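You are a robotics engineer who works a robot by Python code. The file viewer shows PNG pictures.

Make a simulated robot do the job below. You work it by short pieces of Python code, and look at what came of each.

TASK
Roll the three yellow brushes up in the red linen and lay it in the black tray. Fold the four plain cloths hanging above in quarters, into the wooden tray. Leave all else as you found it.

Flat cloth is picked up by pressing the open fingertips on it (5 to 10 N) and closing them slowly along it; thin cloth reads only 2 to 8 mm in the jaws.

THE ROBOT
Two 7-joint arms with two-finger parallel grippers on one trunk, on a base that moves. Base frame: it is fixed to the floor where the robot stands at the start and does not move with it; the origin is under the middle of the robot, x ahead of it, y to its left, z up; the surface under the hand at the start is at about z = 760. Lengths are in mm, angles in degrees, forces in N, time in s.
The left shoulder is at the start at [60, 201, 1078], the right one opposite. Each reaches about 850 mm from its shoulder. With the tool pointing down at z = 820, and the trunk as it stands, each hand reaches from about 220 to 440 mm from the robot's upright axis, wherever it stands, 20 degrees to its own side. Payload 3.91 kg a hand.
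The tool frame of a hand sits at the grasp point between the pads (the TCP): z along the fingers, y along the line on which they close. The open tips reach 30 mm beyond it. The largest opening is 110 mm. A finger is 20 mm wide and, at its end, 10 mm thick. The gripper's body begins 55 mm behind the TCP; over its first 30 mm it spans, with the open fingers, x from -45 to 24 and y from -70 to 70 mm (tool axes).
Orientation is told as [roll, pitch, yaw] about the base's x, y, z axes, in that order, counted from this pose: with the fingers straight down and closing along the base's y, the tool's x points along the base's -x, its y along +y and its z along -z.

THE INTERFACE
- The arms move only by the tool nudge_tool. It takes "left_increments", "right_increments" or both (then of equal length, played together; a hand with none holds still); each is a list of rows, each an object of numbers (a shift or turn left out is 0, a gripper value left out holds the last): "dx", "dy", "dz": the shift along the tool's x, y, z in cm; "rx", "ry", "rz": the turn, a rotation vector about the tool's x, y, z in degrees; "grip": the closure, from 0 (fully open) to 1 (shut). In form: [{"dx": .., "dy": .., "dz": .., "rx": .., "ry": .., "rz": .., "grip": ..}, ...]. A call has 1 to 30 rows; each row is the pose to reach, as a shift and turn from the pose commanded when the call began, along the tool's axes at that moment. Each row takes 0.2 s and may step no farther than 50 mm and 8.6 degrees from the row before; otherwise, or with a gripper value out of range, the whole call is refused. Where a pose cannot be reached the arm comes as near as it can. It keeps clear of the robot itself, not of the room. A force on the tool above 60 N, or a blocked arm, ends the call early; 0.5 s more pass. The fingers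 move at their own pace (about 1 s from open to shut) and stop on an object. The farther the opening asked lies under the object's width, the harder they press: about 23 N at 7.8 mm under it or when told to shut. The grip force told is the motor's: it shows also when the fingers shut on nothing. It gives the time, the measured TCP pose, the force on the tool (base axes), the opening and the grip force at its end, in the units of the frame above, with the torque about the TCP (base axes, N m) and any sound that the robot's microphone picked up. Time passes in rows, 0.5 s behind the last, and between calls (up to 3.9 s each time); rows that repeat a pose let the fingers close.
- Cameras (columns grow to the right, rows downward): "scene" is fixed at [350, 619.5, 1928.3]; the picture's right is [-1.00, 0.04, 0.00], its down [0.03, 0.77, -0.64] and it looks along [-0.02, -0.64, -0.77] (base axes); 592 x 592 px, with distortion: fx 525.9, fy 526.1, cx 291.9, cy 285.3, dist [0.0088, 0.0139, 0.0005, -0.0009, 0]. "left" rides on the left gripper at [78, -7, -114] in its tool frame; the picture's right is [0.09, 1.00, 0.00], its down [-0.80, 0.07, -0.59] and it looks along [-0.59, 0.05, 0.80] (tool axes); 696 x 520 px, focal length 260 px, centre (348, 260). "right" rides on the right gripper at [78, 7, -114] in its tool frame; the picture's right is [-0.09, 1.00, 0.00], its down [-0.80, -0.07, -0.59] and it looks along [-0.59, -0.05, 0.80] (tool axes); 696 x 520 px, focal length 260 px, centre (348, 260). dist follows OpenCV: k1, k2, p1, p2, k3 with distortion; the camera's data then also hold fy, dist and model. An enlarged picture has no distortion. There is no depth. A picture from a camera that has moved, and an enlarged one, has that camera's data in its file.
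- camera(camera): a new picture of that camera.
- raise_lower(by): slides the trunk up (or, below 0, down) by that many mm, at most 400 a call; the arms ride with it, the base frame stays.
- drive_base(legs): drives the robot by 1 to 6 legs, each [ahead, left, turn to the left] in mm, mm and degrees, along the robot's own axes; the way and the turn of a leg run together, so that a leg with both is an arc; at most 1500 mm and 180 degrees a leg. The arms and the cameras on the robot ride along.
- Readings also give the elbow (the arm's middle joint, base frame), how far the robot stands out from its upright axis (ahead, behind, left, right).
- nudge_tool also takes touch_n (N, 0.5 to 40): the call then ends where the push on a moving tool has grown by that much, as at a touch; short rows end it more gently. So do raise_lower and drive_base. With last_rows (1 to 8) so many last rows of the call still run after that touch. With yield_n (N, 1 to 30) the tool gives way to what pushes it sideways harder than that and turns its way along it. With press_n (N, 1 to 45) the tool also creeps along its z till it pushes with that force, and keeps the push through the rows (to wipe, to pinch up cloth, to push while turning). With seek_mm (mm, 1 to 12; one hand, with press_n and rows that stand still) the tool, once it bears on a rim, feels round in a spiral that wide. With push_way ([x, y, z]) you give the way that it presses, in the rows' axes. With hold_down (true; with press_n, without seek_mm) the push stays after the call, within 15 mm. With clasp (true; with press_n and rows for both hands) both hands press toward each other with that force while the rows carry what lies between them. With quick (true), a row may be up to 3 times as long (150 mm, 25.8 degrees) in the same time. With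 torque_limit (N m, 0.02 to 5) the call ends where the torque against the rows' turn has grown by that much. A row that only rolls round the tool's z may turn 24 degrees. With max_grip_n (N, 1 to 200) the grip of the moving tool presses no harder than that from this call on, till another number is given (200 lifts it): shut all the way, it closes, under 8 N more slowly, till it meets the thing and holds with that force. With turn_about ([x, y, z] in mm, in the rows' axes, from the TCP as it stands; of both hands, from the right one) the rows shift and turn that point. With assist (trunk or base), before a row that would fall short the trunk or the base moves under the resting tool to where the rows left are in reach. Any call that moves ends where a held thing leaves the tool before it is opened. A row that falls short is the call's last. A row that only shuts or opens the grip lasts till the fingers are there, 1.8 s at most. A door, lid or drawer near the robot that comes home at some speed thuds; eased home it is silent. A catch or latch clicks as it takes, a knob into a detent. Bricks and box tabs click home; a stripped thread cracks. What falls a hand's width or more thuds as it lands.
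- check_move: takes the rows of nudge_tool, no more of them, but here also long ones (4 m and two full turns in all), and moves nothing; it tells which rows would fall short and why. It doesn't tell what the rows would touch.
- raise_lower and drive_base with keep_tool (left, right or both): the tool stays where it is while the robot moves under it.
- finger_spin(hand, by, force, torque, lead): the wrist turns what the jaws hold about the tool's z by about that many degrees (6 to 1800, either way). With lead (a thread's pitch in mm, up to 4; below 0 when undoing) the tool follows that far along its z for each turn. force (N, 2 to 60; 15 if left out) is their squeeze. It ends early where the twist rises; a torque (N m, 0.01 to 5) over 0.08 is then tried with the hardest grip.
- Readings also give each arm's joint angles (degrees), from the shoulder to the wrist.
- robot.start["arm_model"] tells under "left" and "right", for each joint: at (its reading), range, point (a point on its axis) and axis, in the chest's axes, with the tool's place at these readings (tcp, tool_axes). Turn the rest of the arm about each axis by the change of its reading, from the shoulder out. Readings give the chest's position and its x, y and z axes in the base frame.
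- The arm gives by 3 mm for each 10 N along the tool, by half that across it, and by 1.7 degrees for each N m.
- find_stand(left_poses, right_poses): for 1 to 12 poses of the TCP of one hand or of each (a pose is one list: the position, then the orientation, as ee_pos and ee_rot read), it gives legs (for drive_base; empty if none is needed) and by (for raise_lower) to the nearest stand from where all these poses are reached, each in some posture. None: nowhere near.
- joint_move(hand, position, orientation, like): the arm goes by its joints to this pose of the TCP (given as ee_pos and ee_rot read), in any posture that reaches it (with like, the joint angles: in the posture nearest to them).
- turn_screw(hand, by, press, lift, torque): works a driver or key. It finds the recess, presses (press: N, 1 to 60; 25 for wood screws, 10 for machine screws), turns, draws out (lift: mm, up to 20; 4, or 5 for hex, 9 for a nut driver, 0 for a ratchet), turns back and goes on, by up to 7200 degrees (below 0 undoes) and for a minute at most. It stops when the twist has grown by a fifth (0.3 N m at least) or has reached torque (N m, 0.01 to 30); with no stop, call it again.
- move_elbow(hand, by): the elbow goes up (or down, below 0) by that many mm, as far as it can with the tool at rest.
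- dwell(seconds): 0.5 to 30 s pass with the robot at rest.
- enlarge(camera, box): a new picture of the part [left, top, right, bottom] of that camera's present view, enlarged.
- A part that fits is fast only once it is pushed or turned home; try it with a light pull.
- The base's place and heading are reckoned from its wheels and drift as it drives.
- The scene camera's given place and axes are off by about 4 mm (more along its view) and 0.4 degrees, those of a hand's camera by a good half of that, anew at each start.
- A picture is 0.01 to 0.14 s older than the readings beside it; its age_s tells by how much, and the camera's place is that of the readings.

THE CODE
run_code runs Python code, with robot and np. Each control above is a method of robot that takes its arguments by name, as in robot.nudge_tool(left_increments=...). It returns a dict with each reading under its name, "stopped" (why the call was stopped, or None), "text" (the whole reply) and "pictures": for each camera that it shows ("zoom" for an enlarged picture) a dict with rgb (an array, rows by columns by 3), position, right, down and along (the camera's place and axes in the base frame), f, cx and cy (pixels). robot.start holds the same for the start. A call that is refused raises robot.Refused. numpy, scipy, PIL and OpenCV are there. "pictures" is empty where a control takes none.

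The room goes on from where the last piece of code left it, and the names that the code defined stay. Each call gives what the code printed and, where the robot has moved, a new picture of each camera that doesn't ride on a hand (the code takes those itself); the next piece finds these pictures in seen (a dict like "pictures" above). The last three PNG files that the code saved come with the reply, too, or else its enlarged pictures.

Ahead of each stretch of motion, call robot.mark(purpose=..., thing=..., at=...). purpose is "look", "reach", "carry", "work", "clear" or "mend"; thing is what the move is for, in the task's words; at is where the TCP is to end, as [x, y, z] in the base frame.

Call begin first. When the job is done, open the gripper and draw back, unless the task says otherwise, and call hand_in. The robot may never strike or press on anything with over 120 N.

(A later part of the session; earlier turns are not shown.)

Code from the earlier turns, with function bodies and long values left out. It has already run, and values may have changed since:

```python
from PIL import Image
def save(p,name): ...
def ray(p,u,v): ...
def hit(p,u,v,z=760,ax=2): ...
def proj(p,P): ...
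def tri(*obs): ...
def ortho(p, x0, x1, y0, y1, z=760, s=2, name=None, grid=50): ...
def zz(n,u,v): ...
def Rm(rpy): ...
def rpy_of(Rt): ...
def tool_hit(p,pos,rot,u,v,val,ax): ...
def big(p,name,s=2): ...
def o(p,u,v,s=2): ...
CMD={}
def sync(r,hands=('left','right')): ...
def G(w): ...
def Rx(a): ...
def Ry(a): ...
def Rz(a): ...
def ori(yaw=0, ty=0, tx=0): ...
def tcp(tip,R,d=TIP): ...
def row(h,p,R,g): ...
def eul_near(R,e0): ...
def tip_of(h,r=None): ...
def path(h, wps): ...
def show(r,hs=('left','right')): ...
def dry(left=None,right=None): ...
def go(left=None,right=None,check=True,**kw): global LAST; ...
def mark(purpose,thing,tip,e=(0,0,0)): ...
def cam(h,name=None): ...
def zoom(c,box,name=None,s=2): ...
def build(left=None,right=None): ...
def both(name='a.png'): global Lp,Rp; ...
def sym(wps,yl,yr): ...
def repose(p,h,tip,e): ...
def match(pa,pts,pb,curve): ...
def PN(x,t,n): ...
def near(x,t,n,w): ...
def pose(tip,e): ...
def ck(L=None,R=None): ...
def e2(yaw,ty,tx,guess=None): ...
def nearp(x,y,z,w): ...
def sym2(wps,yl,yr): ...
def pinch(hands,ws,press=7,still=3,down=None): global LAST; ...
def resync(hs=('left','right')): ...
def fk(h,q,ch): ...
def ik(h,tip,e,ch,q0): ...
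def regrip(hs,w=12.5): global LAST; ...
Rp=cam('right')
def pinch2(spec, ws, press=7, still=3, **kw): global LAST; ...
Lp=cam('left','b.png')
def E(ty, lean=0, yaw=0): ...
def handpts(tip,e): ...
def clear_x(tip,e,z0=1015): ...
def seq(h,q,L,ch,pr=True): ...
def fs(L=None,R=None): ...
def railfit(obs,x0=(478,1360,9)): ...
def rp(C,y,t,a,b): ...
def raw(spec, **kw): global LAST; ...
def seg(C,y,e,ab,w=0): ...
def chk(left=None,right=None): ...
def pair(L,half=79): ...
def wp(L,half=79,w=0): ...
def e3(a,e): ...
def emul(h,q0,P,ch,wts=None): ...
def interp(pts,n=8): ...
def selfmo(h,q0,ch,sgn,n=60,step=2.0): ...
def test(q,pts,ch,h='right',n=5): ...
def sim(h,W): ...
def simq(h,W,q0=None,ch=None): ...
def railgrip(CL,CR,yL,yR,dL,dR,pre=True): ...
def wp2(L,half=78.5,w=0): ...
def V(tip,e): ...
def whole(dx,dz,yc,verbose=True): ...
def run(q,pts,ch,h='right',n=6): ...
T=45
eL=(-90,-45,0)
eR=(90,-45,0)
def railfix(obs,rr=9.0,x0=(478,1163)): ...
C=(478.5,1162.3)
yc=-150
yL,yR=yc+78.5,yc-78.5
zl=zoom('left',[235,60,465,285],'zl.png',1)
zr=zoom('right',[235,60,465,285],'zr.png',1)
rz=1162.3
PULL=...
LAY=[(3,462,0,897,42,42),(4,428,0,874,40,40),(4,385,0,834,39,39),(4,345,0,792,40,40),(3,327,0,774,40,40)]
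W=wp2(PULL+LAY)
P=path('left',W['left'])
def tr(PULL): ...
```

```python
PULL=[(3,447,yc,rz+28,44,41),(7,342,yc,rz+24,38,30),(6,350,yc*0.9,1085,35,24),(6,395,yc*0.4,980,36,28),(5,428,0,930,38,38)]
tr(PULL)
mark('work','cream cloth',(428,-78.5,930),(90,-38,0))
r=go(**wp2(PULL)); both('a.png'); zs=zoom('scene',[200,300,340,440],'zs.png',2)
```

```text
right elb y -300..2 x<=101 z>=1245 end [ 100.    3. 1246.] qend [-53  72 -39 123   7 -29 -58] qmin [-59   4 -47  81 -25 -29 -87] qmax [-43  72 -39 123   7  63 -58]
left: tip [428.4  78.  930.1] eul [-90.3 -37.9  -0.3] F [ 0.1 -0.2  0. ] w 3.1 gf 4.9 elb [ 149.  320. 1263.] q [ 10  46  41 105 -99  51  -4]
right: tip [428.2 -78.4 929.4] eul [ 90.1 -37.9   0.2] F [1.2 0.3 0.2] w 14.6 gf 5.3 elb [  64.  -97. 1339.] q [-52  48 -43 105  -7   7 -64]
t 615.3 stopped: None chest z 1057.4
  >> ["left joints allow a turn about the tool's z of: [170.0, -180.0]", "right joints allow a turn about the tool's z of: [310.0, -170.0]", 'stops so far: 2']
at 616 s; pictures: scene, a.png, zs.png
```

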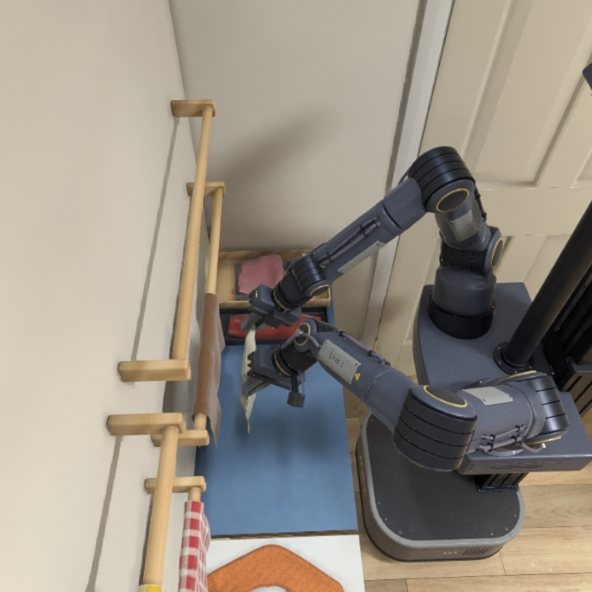

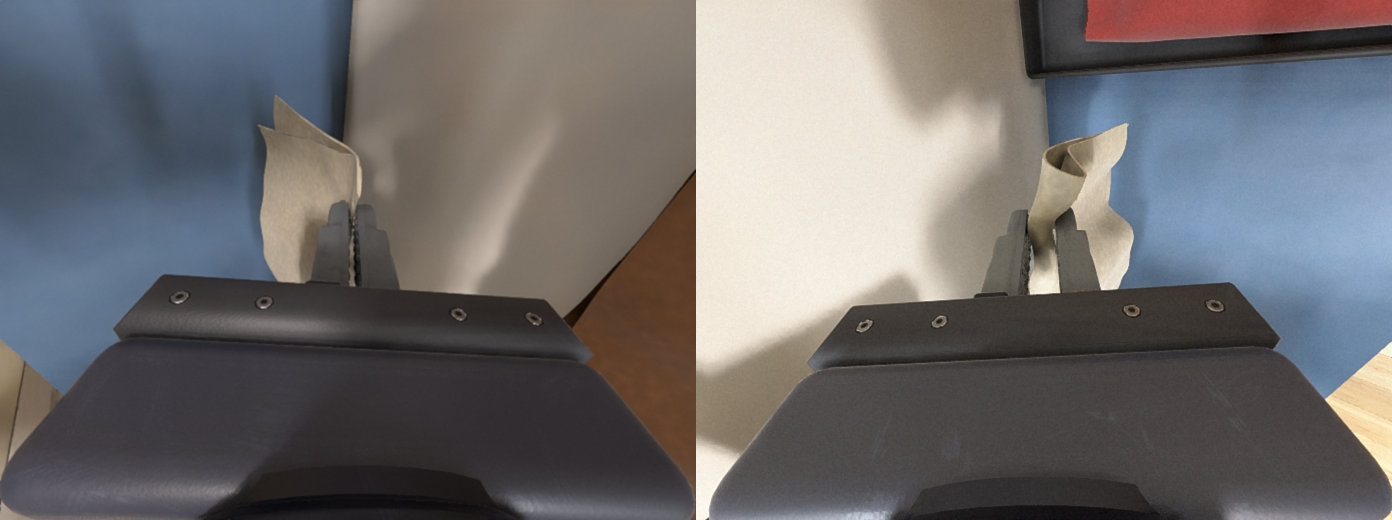

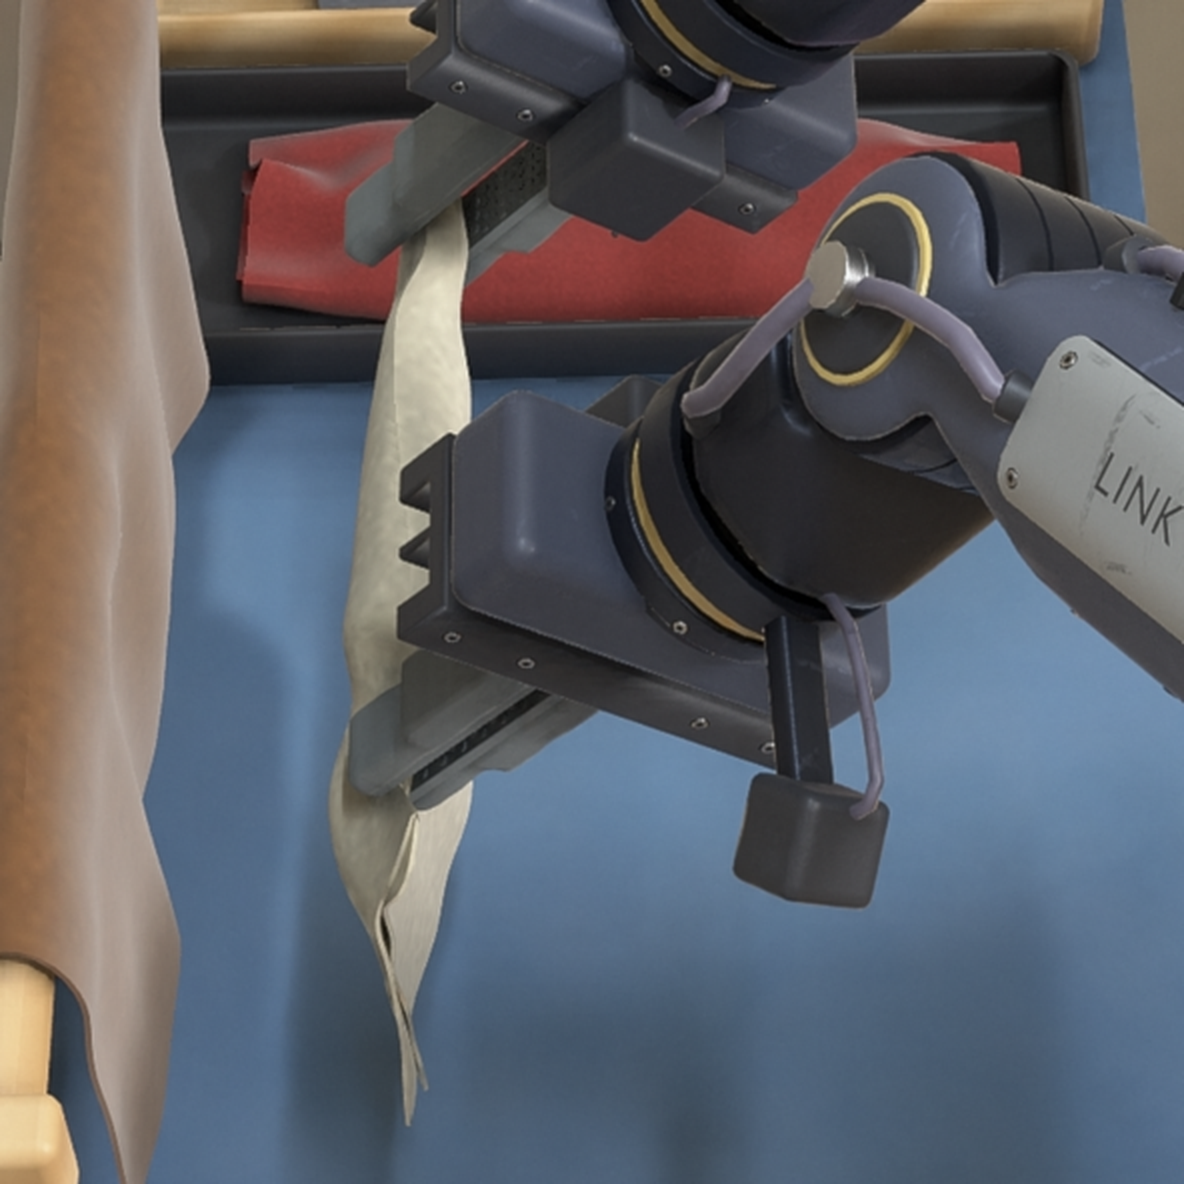

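```python
print(tri(o(zs,409,1125),(Lp,275,96)), tri(o(zs,427,1090),(Lp,259,125)))
W=wp2(LAY); sim('right',W['right'])
mark('work','cream cloth',(327,-78.5,774),(90,-40,0))
r=go(**wp2(LAY)); both('a.png'); zs=zoom('scene',[200,320,340,460],'zs.png',2)
```

```text
(array([425.4, 134.5, 845.9]), [1.2, 1.2]) (array([423. , 111.8, 817.5]), [0.9, 0.9])
right elb y -89..6 x<=100 z>=1244 end [  98.    6. 1244.] qend [-54  72 -40 123   5 -29 -56] qmin [-54  51 -43 101  -6 -29 -63] qmax [-47  72 -40 123   5   4 -56]
left: tip [327.1  78.5 774.4] eul [-90.3 -39.7  -0.3] F [0.  0.  0.1] w 3.1 gf 5.3 elb [ 211.  309. 1164.] q [  12   66   31  123 -140   64   35]
right: tip [327.  -77.9 773.9] eul [ 90.  -39.8  -0.2] F [ 1.2  0.4 -0.2] w 14.6 gf 5.3 elb [  99.    2. 1247.] q [-54  71 -39 123   7 -29 -59]
t 620.4 stopped: None chest z 1057.3
  >> ["left joints allow a turn about the tool's z of: [160.0, -190.0]", "right joints allow a turn about the tool's z of: [360.0, -110.0]", 'stops so far: 2']
at 620 s; pictures: scene, a.png, zs.png
```

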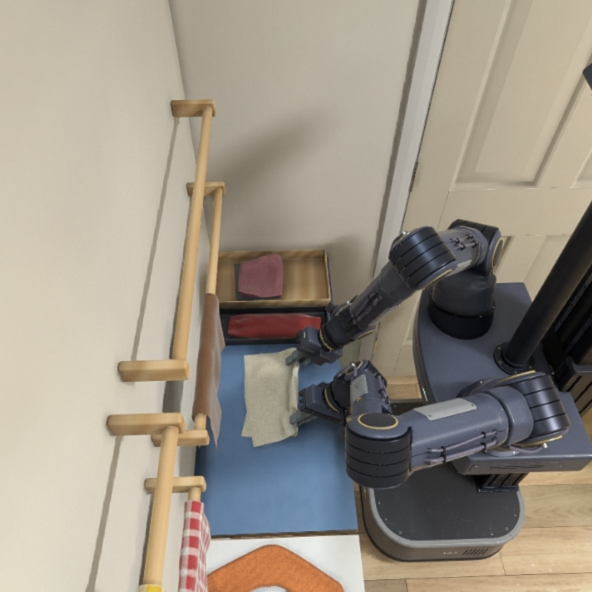

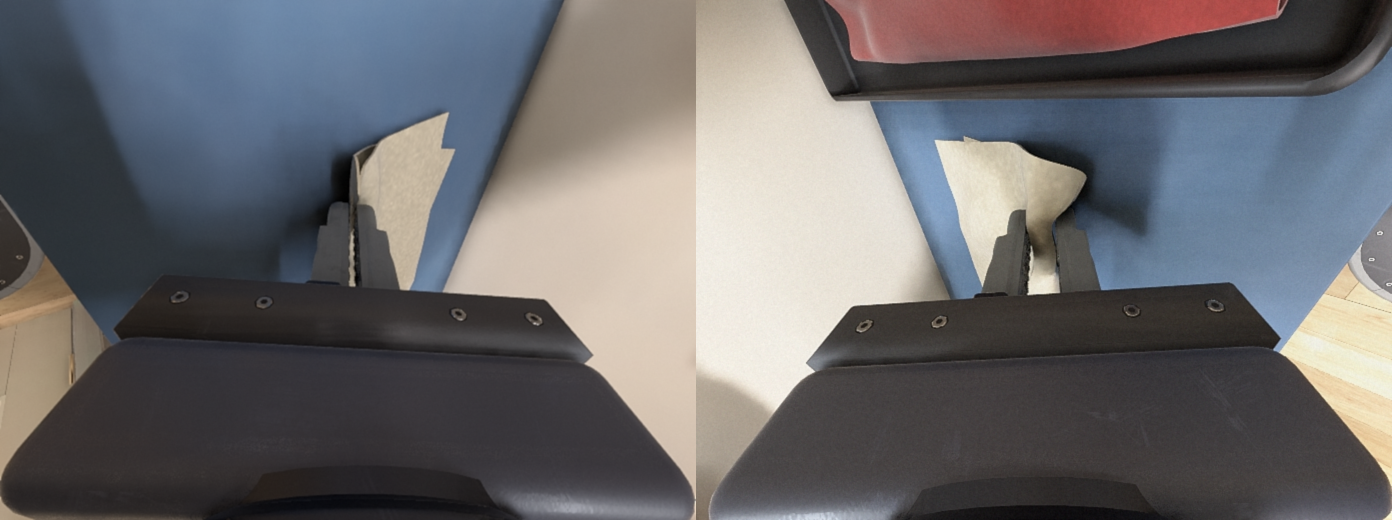

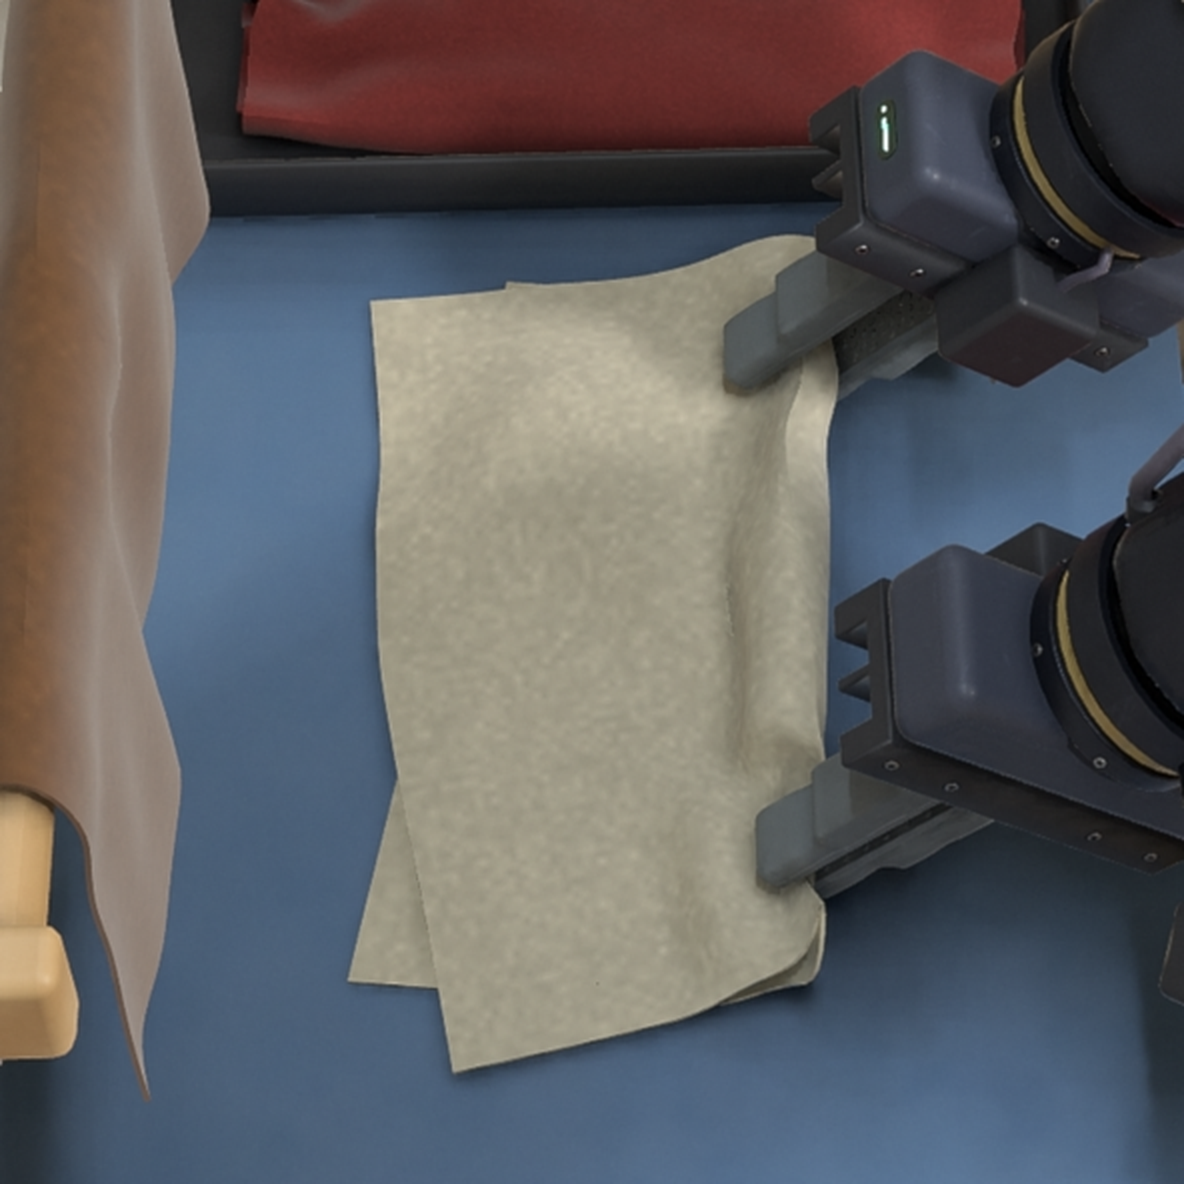

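```python
for nm,uv in dict(TL=(455,1072),BL=(348,981),TR=(371,301),BR=(507,283),FL=(815,985),FR=(815,240)).items():
    print(nm,hit(*o(zs,*uv),762).round())
print('L cam TL,BL',hit(Lp,448,112,762).round(),hit(Lp,455,150,761).round(),' R cam TR,BR',hit(Rp,934-696,140,762).round(),hit(Rp,963-696,137,761).round())
ortho(zs,260,500,-160,170,762,3,'o.png')
zl=zoom('left',[310,90,490,225],'zl.png',1); zr=zoom('right',[220,110,420,260],'zr.png',1)
Image.fromarray(np.hstack([zl['rgb'],zr['rgb']])).save('a.png')
```

```text
TL [419. 129. 762.]
BL [449. 102. 762.]
TR [ 447. -117.  762.]
BR [ 405. -122.  762.]
FL [320. 108. 762.]
FR [ 310. -134.  762.]
L cam TL,BL [426. 136. 762.] [455. 107. 761.]  R cam TR,BR [ 451. -116.  762.] [ 410. -120.  761.]
at 620 s; pictures: zl.png, zr.png, a.png
```

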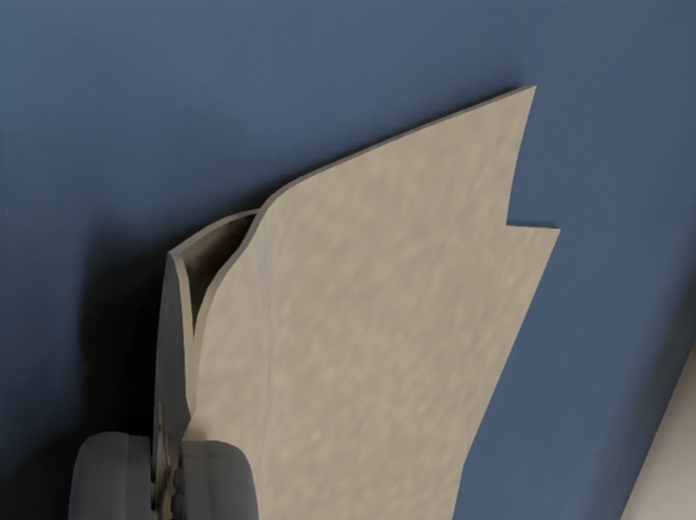

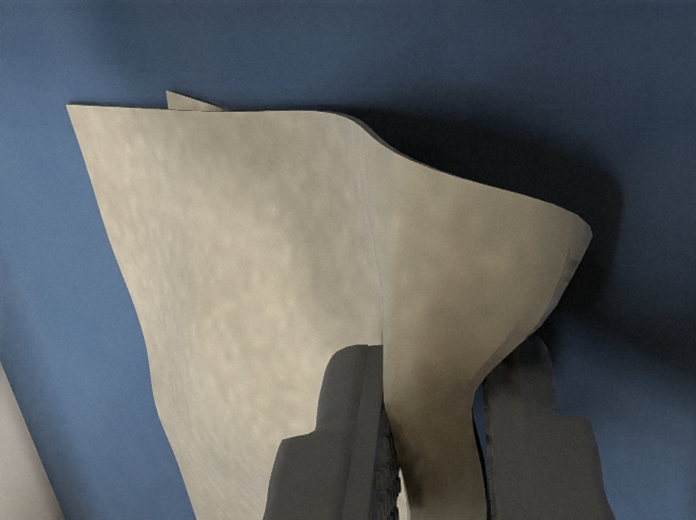

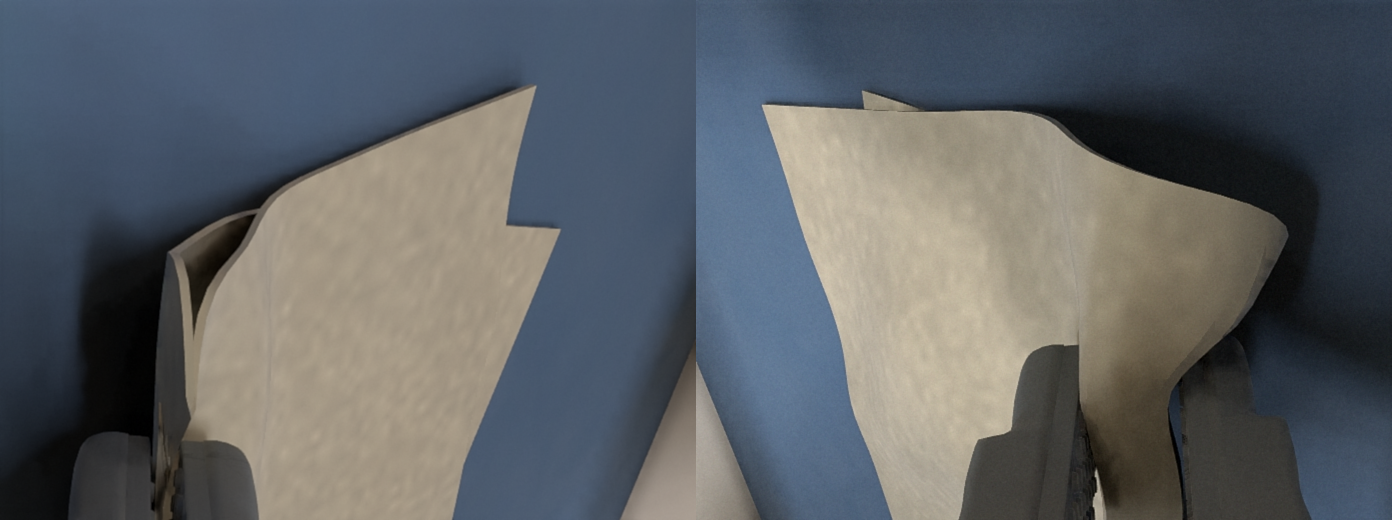

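```python
mark('clear','cream cloth',(306,-78.5,802),(90,-38,0))
WL=[(3,(327,78.5,777),(-90,-40,0),20),(1,(326,78.5,779),(-90,-40,0),20),(4,(304,80,806),(-90,-38,0),20)]
WR=[(3,(327,-78.5,780),(90,-40,0),34),(1,(326,-78.5,782),(90,-40,0),34),(4,(304,-76,810),(90,-38,0),34)]
r=go(left=WL,right=WR); both('a.png'); zs=zoom('scene',[220,330,330,460],'zs.png',2)
ortho(zs,260,500,-160,170,762,3,'o.png');
```

```text
left: tip [303.8  79.6 806. ] eul [-89.9 -38.1  -0.2] F [ 0.2 -0.1 -0.1] w 20.1 gf 0.0 elb [ 197.  315. 1192.] q [  12   61   35  128 -133   65   34]
right: tip [303.7 -76.  809.7] eul [ 90.  -38.3  -0.2] F [1.3 0.3 0. ] w 33.7 gf 0.1 elb [  67.  -10. 1286.] q [-59  64 -41 128   7 -24 -60]
t 622.5 stopped: None chest z 1058.6
  >> ["left joints allow a turn about the tool's z of: [220.0, -190.0]", "right joints allow a turn about the tool's z of: [360.0, -140.0]", 'stops so far: 2']
at 622 s; pictures: scene, a.png, zs.png, o.png
```

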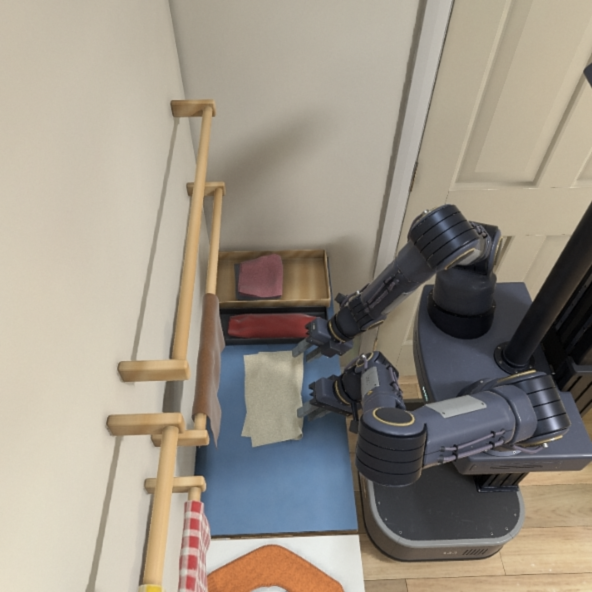

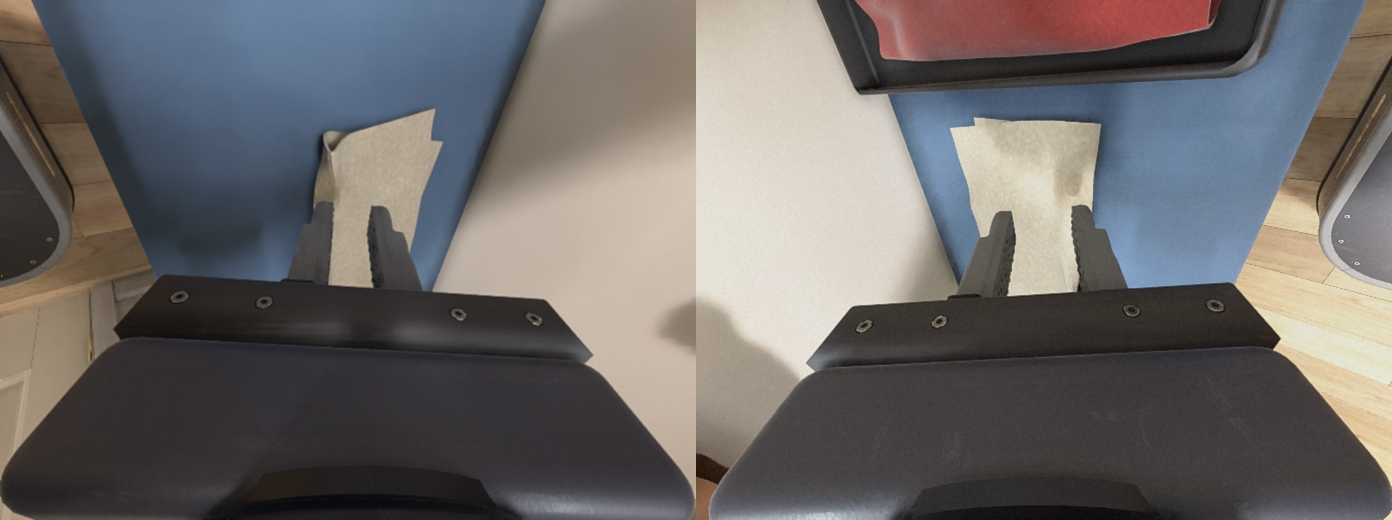

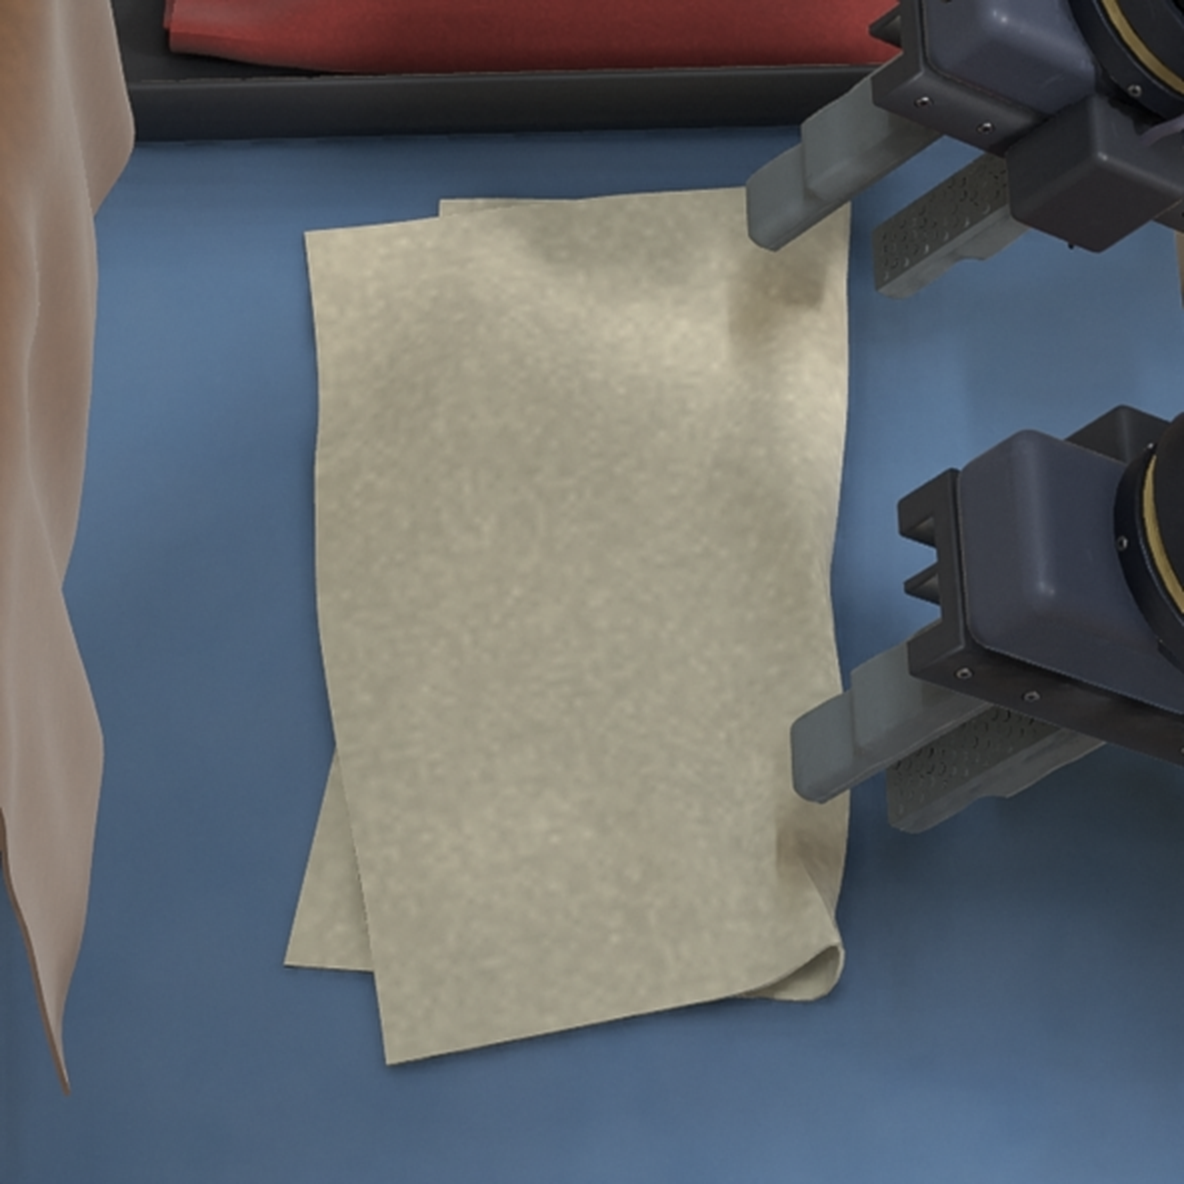

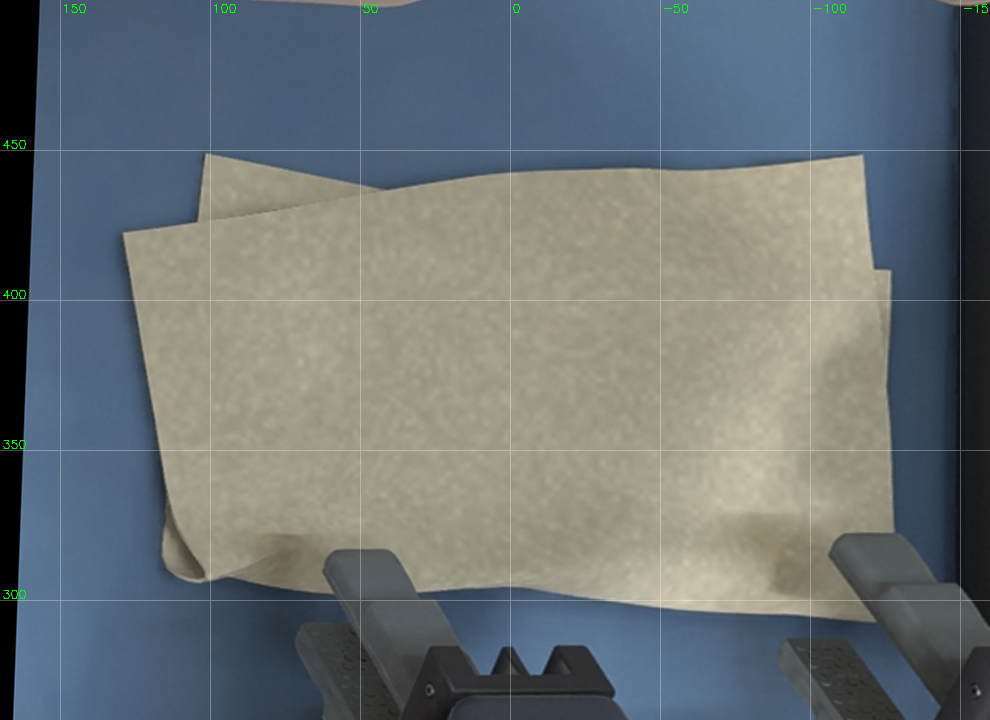

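```python
WL=[(7,(310,150,900),(-90,-38,0),30),(13,(365,215,1020),(-90,-40,0),44)]
WR=[(7,(330,-55,822),(55,-24,0),60),(9,(378,10,800),(-3,-2,0),110),(4,(382,15,768),(-8,0,0),110)]
sim('right',WR); sim('left',WL)
P=path('right',WR); PL=path('left',WL)
print([clear_x(v[:3],v[3:6],1030) for v in P])
from scipy.spatial.distance import cdist
print([round(cdist(handpts(a[:3],a[3:6]),handpts(v[:3],v[3:6])).min()) for a,v in zip(PL,P)])
print([round(handpts(a[:3],a[3:6])[:,1].min()-handpts(v[:3],v[3:6])[:,1].max()) for a,v in zip(PL,P)])
print([round(min((v[:3]+ori(*v[3:6])[:,1]*s*(v[6]/2+10))[2] for s in (-1,1))) for v in P])
print(dry(left=WL,right=WR))
```

```text
right elb y -59..9 x<=134 z>=1193 end [ 135.    9. 1194.] qend [-47  81 -48  73  40  52   9] qmin [-57  56 -49  73   7 -21 -59] qmax [-47  81 -37 127  40  53   9]
left elb y 322..366 x<=189 z>=1202 end [ -20.  357. 1350.] qend [ 34  15  46 118 -74  32 -30] qmin [  13   15   36  118 -132   31  -30] qmax [ 34  58  46 133 -74  63  32]
[191, 216, 230, 258, 273, 289, 303, 318, 335, 352, 368, 382, 391, 402, 410, 419, 425, 430, 434, 435]
[28, 36, 49, 58, 60, 65, 62, 61, 65, 69, 80, 89, 94, 89, 81, 79, 80, 84, 90, 94]
[27, 33, 41, 49, 56, 60, 61, 60, 57, 54, 53, 52, 52, 54, 57, 57, 58, 59, 60, 60]
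[795, 797, 799, 802, 804, 807, 809, 810, 811, 812, 812, 811, 810, 807, 804, 800, 793, 783, 774, 768]
check: every row is in reach
True
at 622 s; pictures: scene
```

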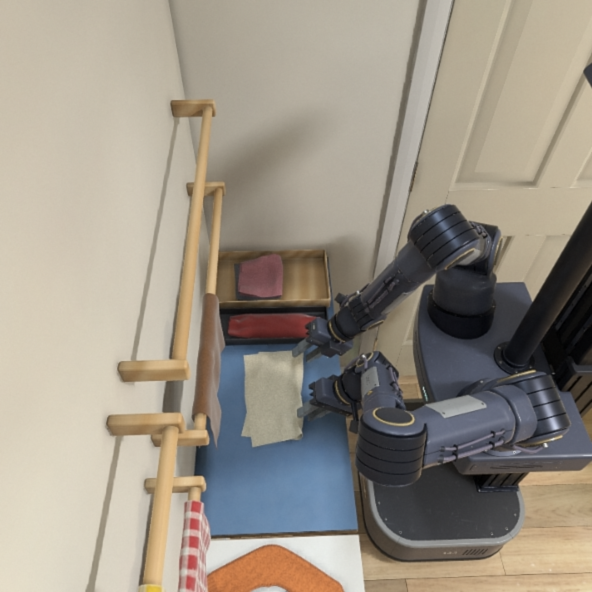

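```python
mark('mend','cream cloth',(382,15,768),(-8,0,0))
r=go(left=WL,right=WR,touch_n=None) if False else go(left=WL,right=WR)
both('a.png'); zs=zoom('scene',[220,330,330,460],'zs.png',2)
ortho(Rp,260,500,-160,170,762,3,'o.png');
```

```text
left: tip [ 364.9  216.1 1019.9] eul [-90.  -40.    0.1] F [-0.2 -0.1  0. ] w 42.2 gf 0.0 elb [ -24.9  352.  1352. ] q [ 33  13  44 118 -73  31 -31]
right: tip [381.9  15.3 768.1] eul [-7.7 -0.1 -0.2] F [ 0.9 -0.1 -0.1] w 110.2 gf 0.2 elb [ 134.    7. 1196.] q [-47  80 -47  73  38  52  10]
t 627.0 stopped: None chest z 1057.0
  >> ["left joints allow a turn about the tool's z of: [140.0, -210.0]", "right joints allow a turn about the tool's z of: [170.0, -230.0]", 'stops so far: 2']
at 627 s; pictures: scene, a.png, zs.png, o.png
```

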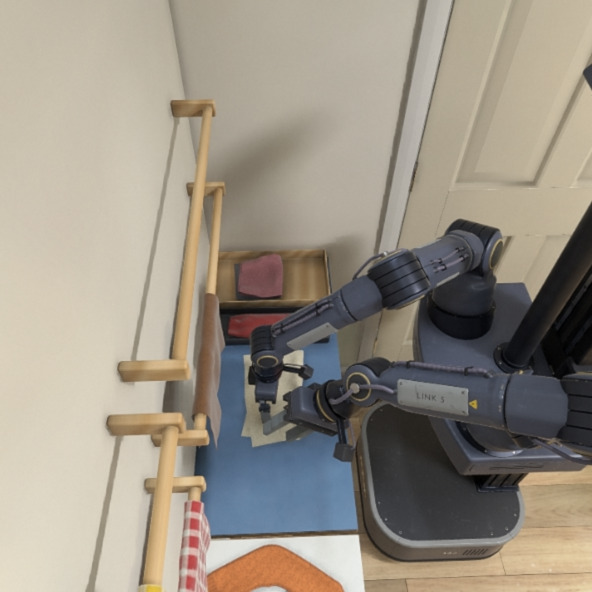

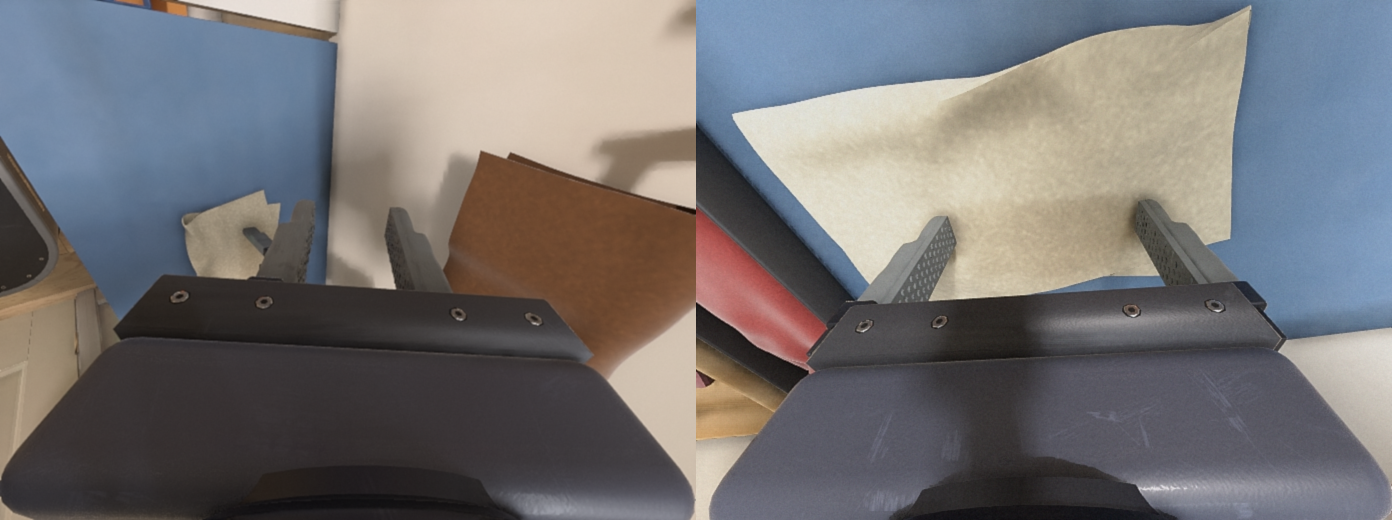

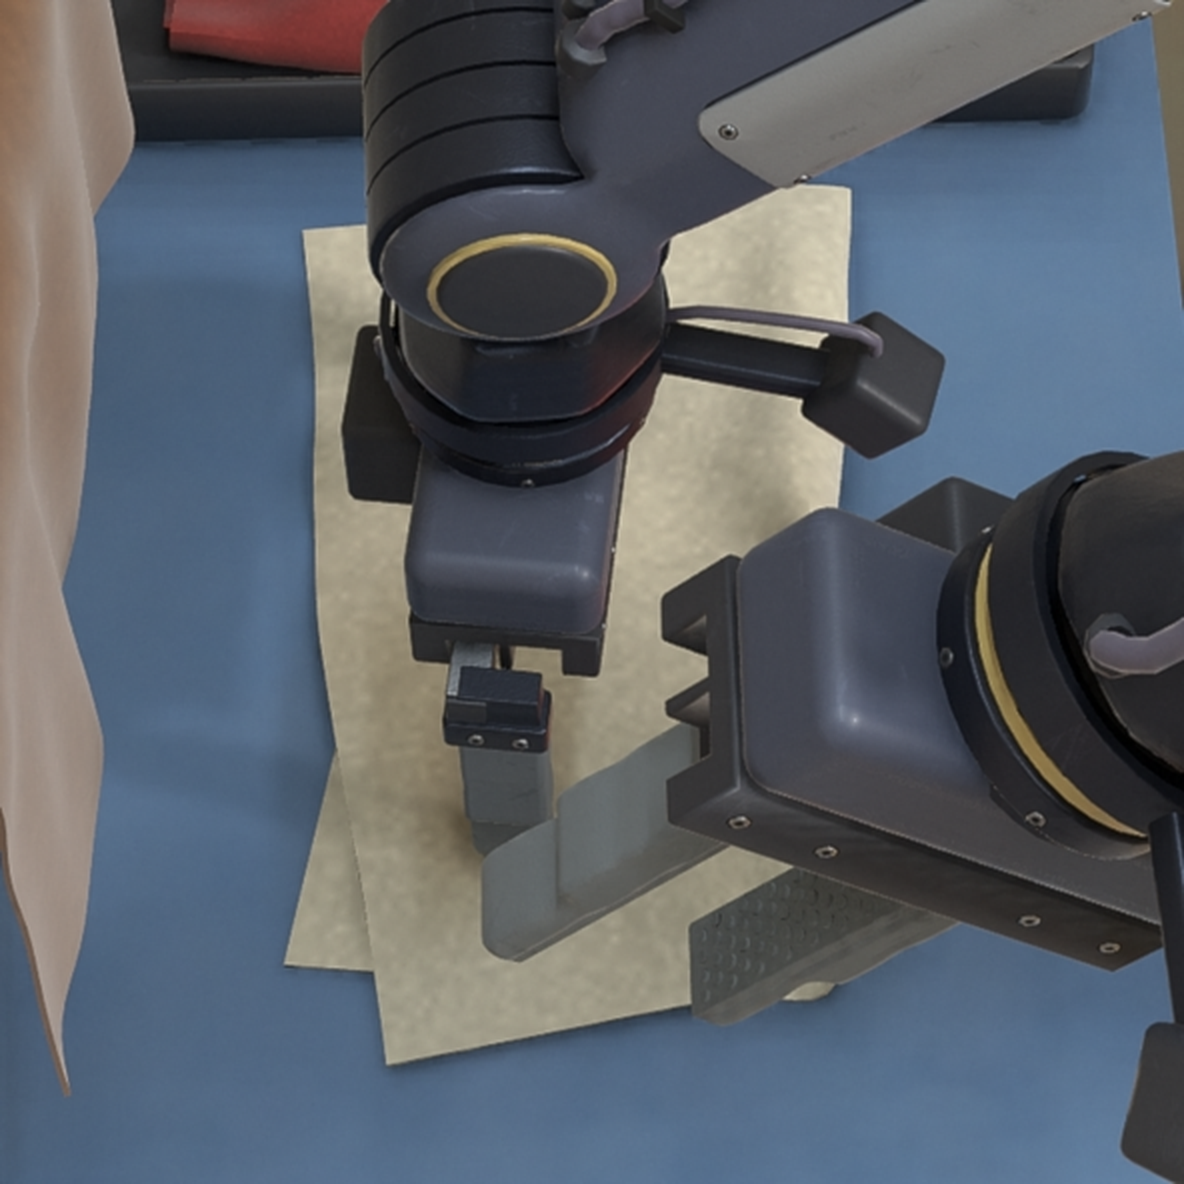

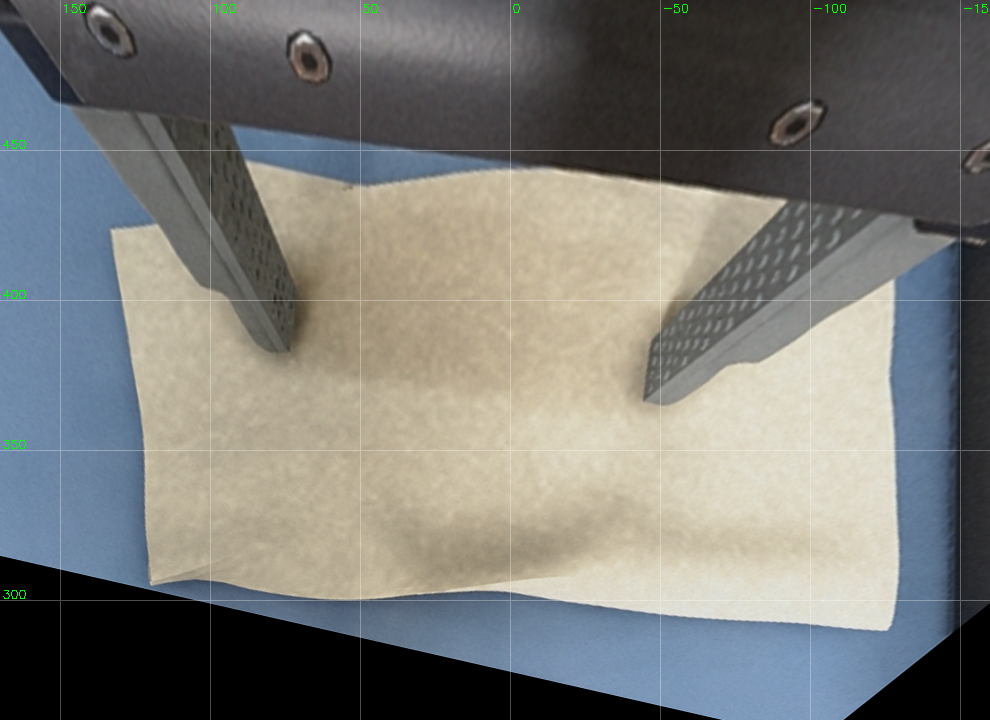

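```python
def turn_top(p0,yaw0,c,th,n=9,still=3,press=3.5,w=110,shift=(0,0)):
    z=tip_of('right')[2]; L=[]
    for k in [0]*still+list(range(1,n+1))+[n]:
        a=np.radians(th*k/n); Rr=np.array([[np.cos(a),-np.sin(a)],[np.sin(a),np.cos(a)]])
        q=np.array(c)+Rr@(np.array(p0)-c)+np.array(shift)*k/n; L.append(((q[0],q[1],z),(yaw0+th*k/n,0,0),w))
    r=raw({'right':L},press_n=press); sync(r,('right',)); CMD['right'][2]=G(w); return r
mark('mend','cream cloth',(379,2,763),(-22,0,0))
r=turn_top((382,15),-8,(329,21),-14)
both('a.png'); zs=zoom('scene',[220,330,330,460],'zs.png',2)
ortho(Rp,260,500,-160,170,762,3,'o.png');
```

```text
right: tip [379.3   3.5 762.6] eul [-21.8  -0.2  -0.1] F [1.  0.6 3.7] w 109.8 gf 0.1 elb [ 134.    8. 1194.] q [-48  80 -49  75  41  51  20]
t 629.7 stopped: None chest z 1057.0
  >> ["right joints allow a turn about the tool's z of: [160.0, -250.0]", 'stops so far: 2']
at 630 s; pictures: scene, a.png, zs.png, o.png
```

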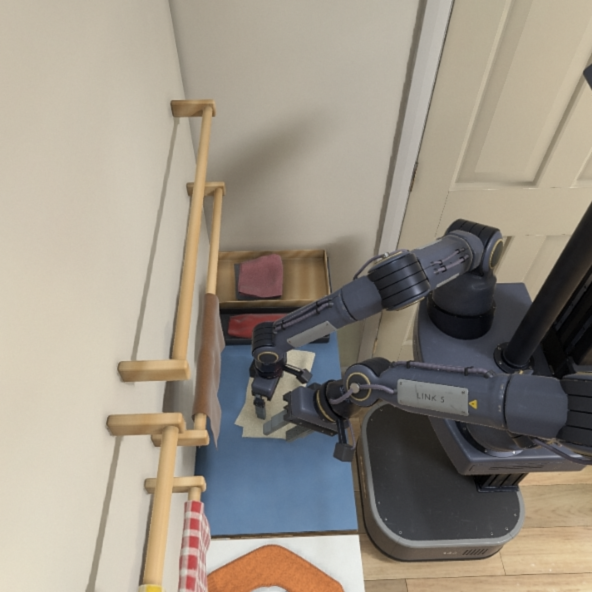

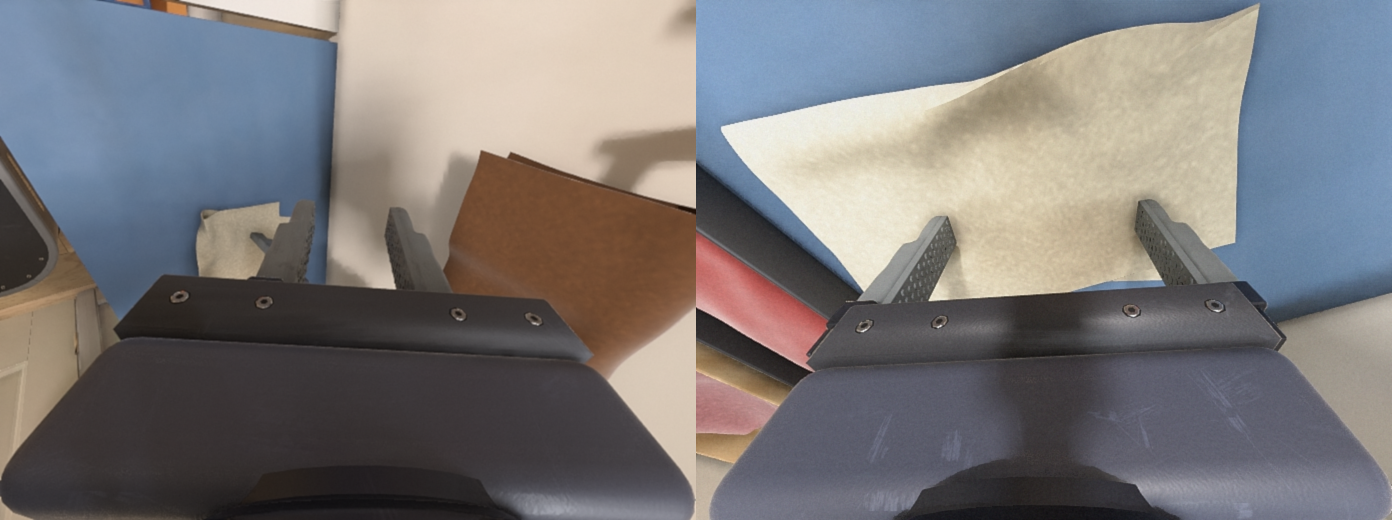

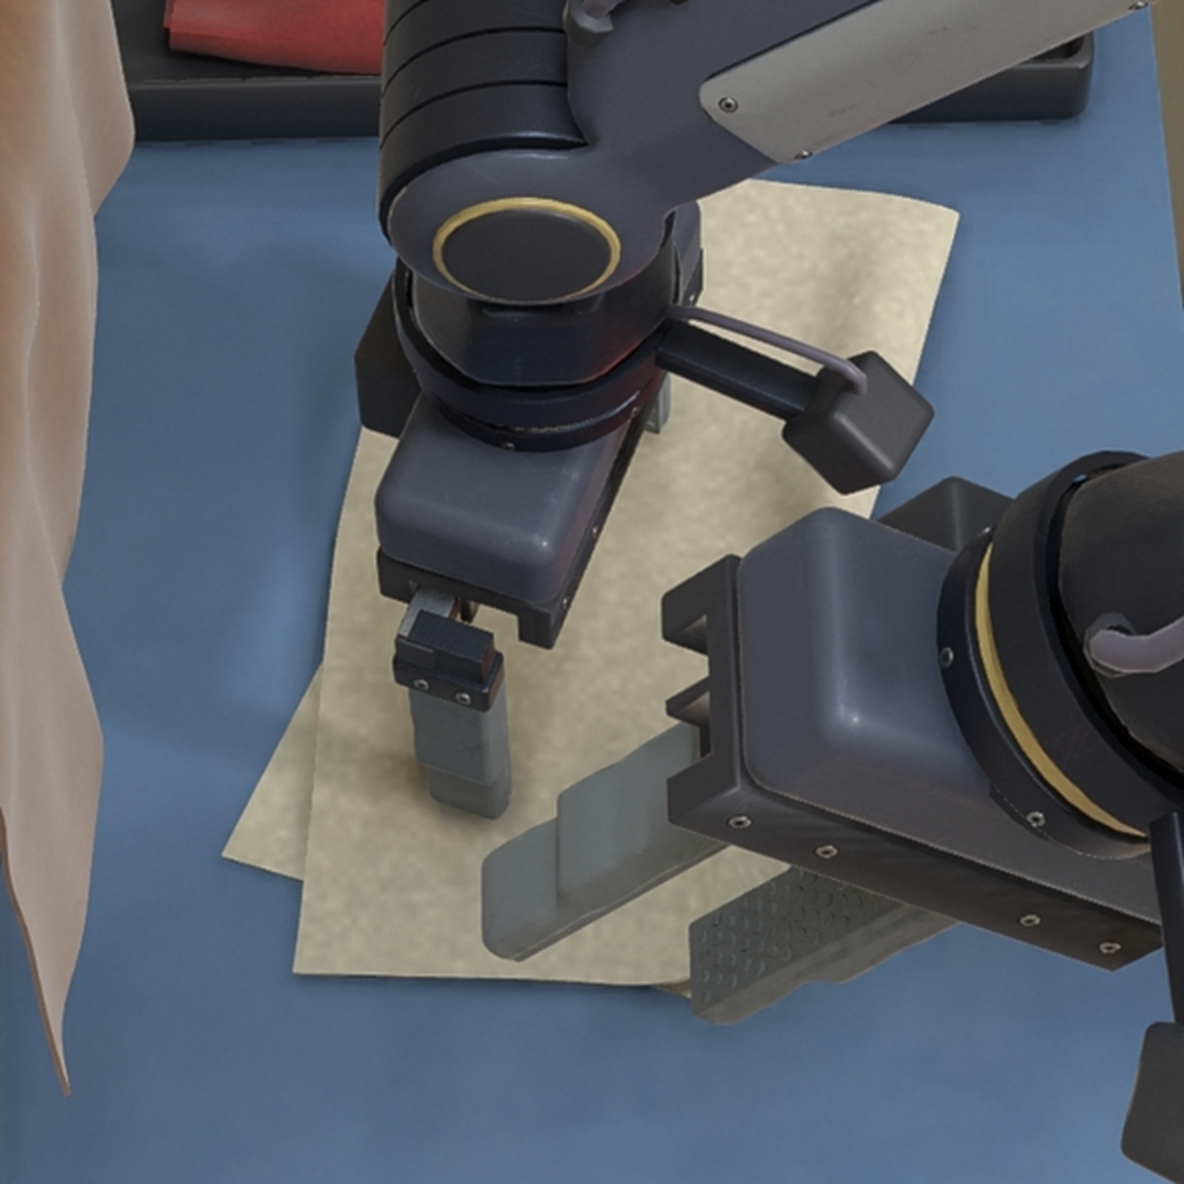

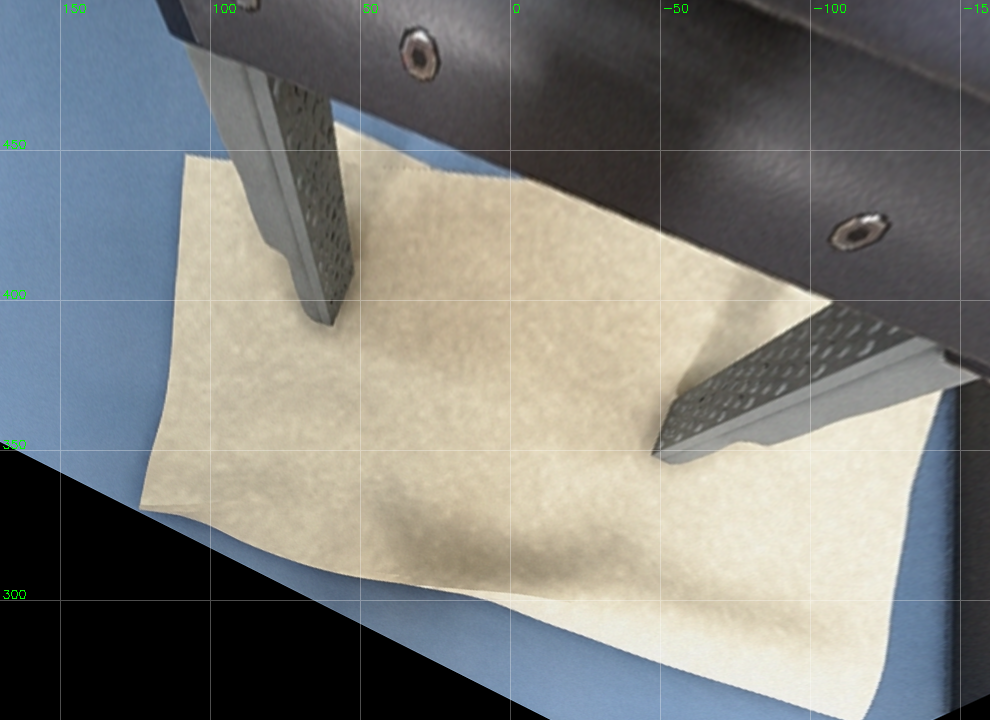

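```python
mark('mend','cream cloth',(342,20,763),(-8,0,0))
r=turn_top((379.3,3.5),-22,(329,21),14,n=9,still=1,press=3.0,shift=(-40,5))
both('a.png'); zs=zoom('scene',[220,330,330,460],'zs.png',2)
ortho(zs,220,460,-160,170,762,3,'o.png');
```

```text
right: tip [341.8  20.4 762.6] eul [-8.4  0.  -0.1] F [ 1.9 -0.8  2.5] w 110.2 gf 0.1 elb [ 115.   13. 1215.] q [-51  77 -45  82  39  46  10]
t 632.1 stopped: None chest z 1057.0
  >> ["right joints allow a turn about the tool's z of: [180.0, -240.0]", 'stops so far: 2']
at 632 s; pictures: scene, a.png, zs.png, o.png
```

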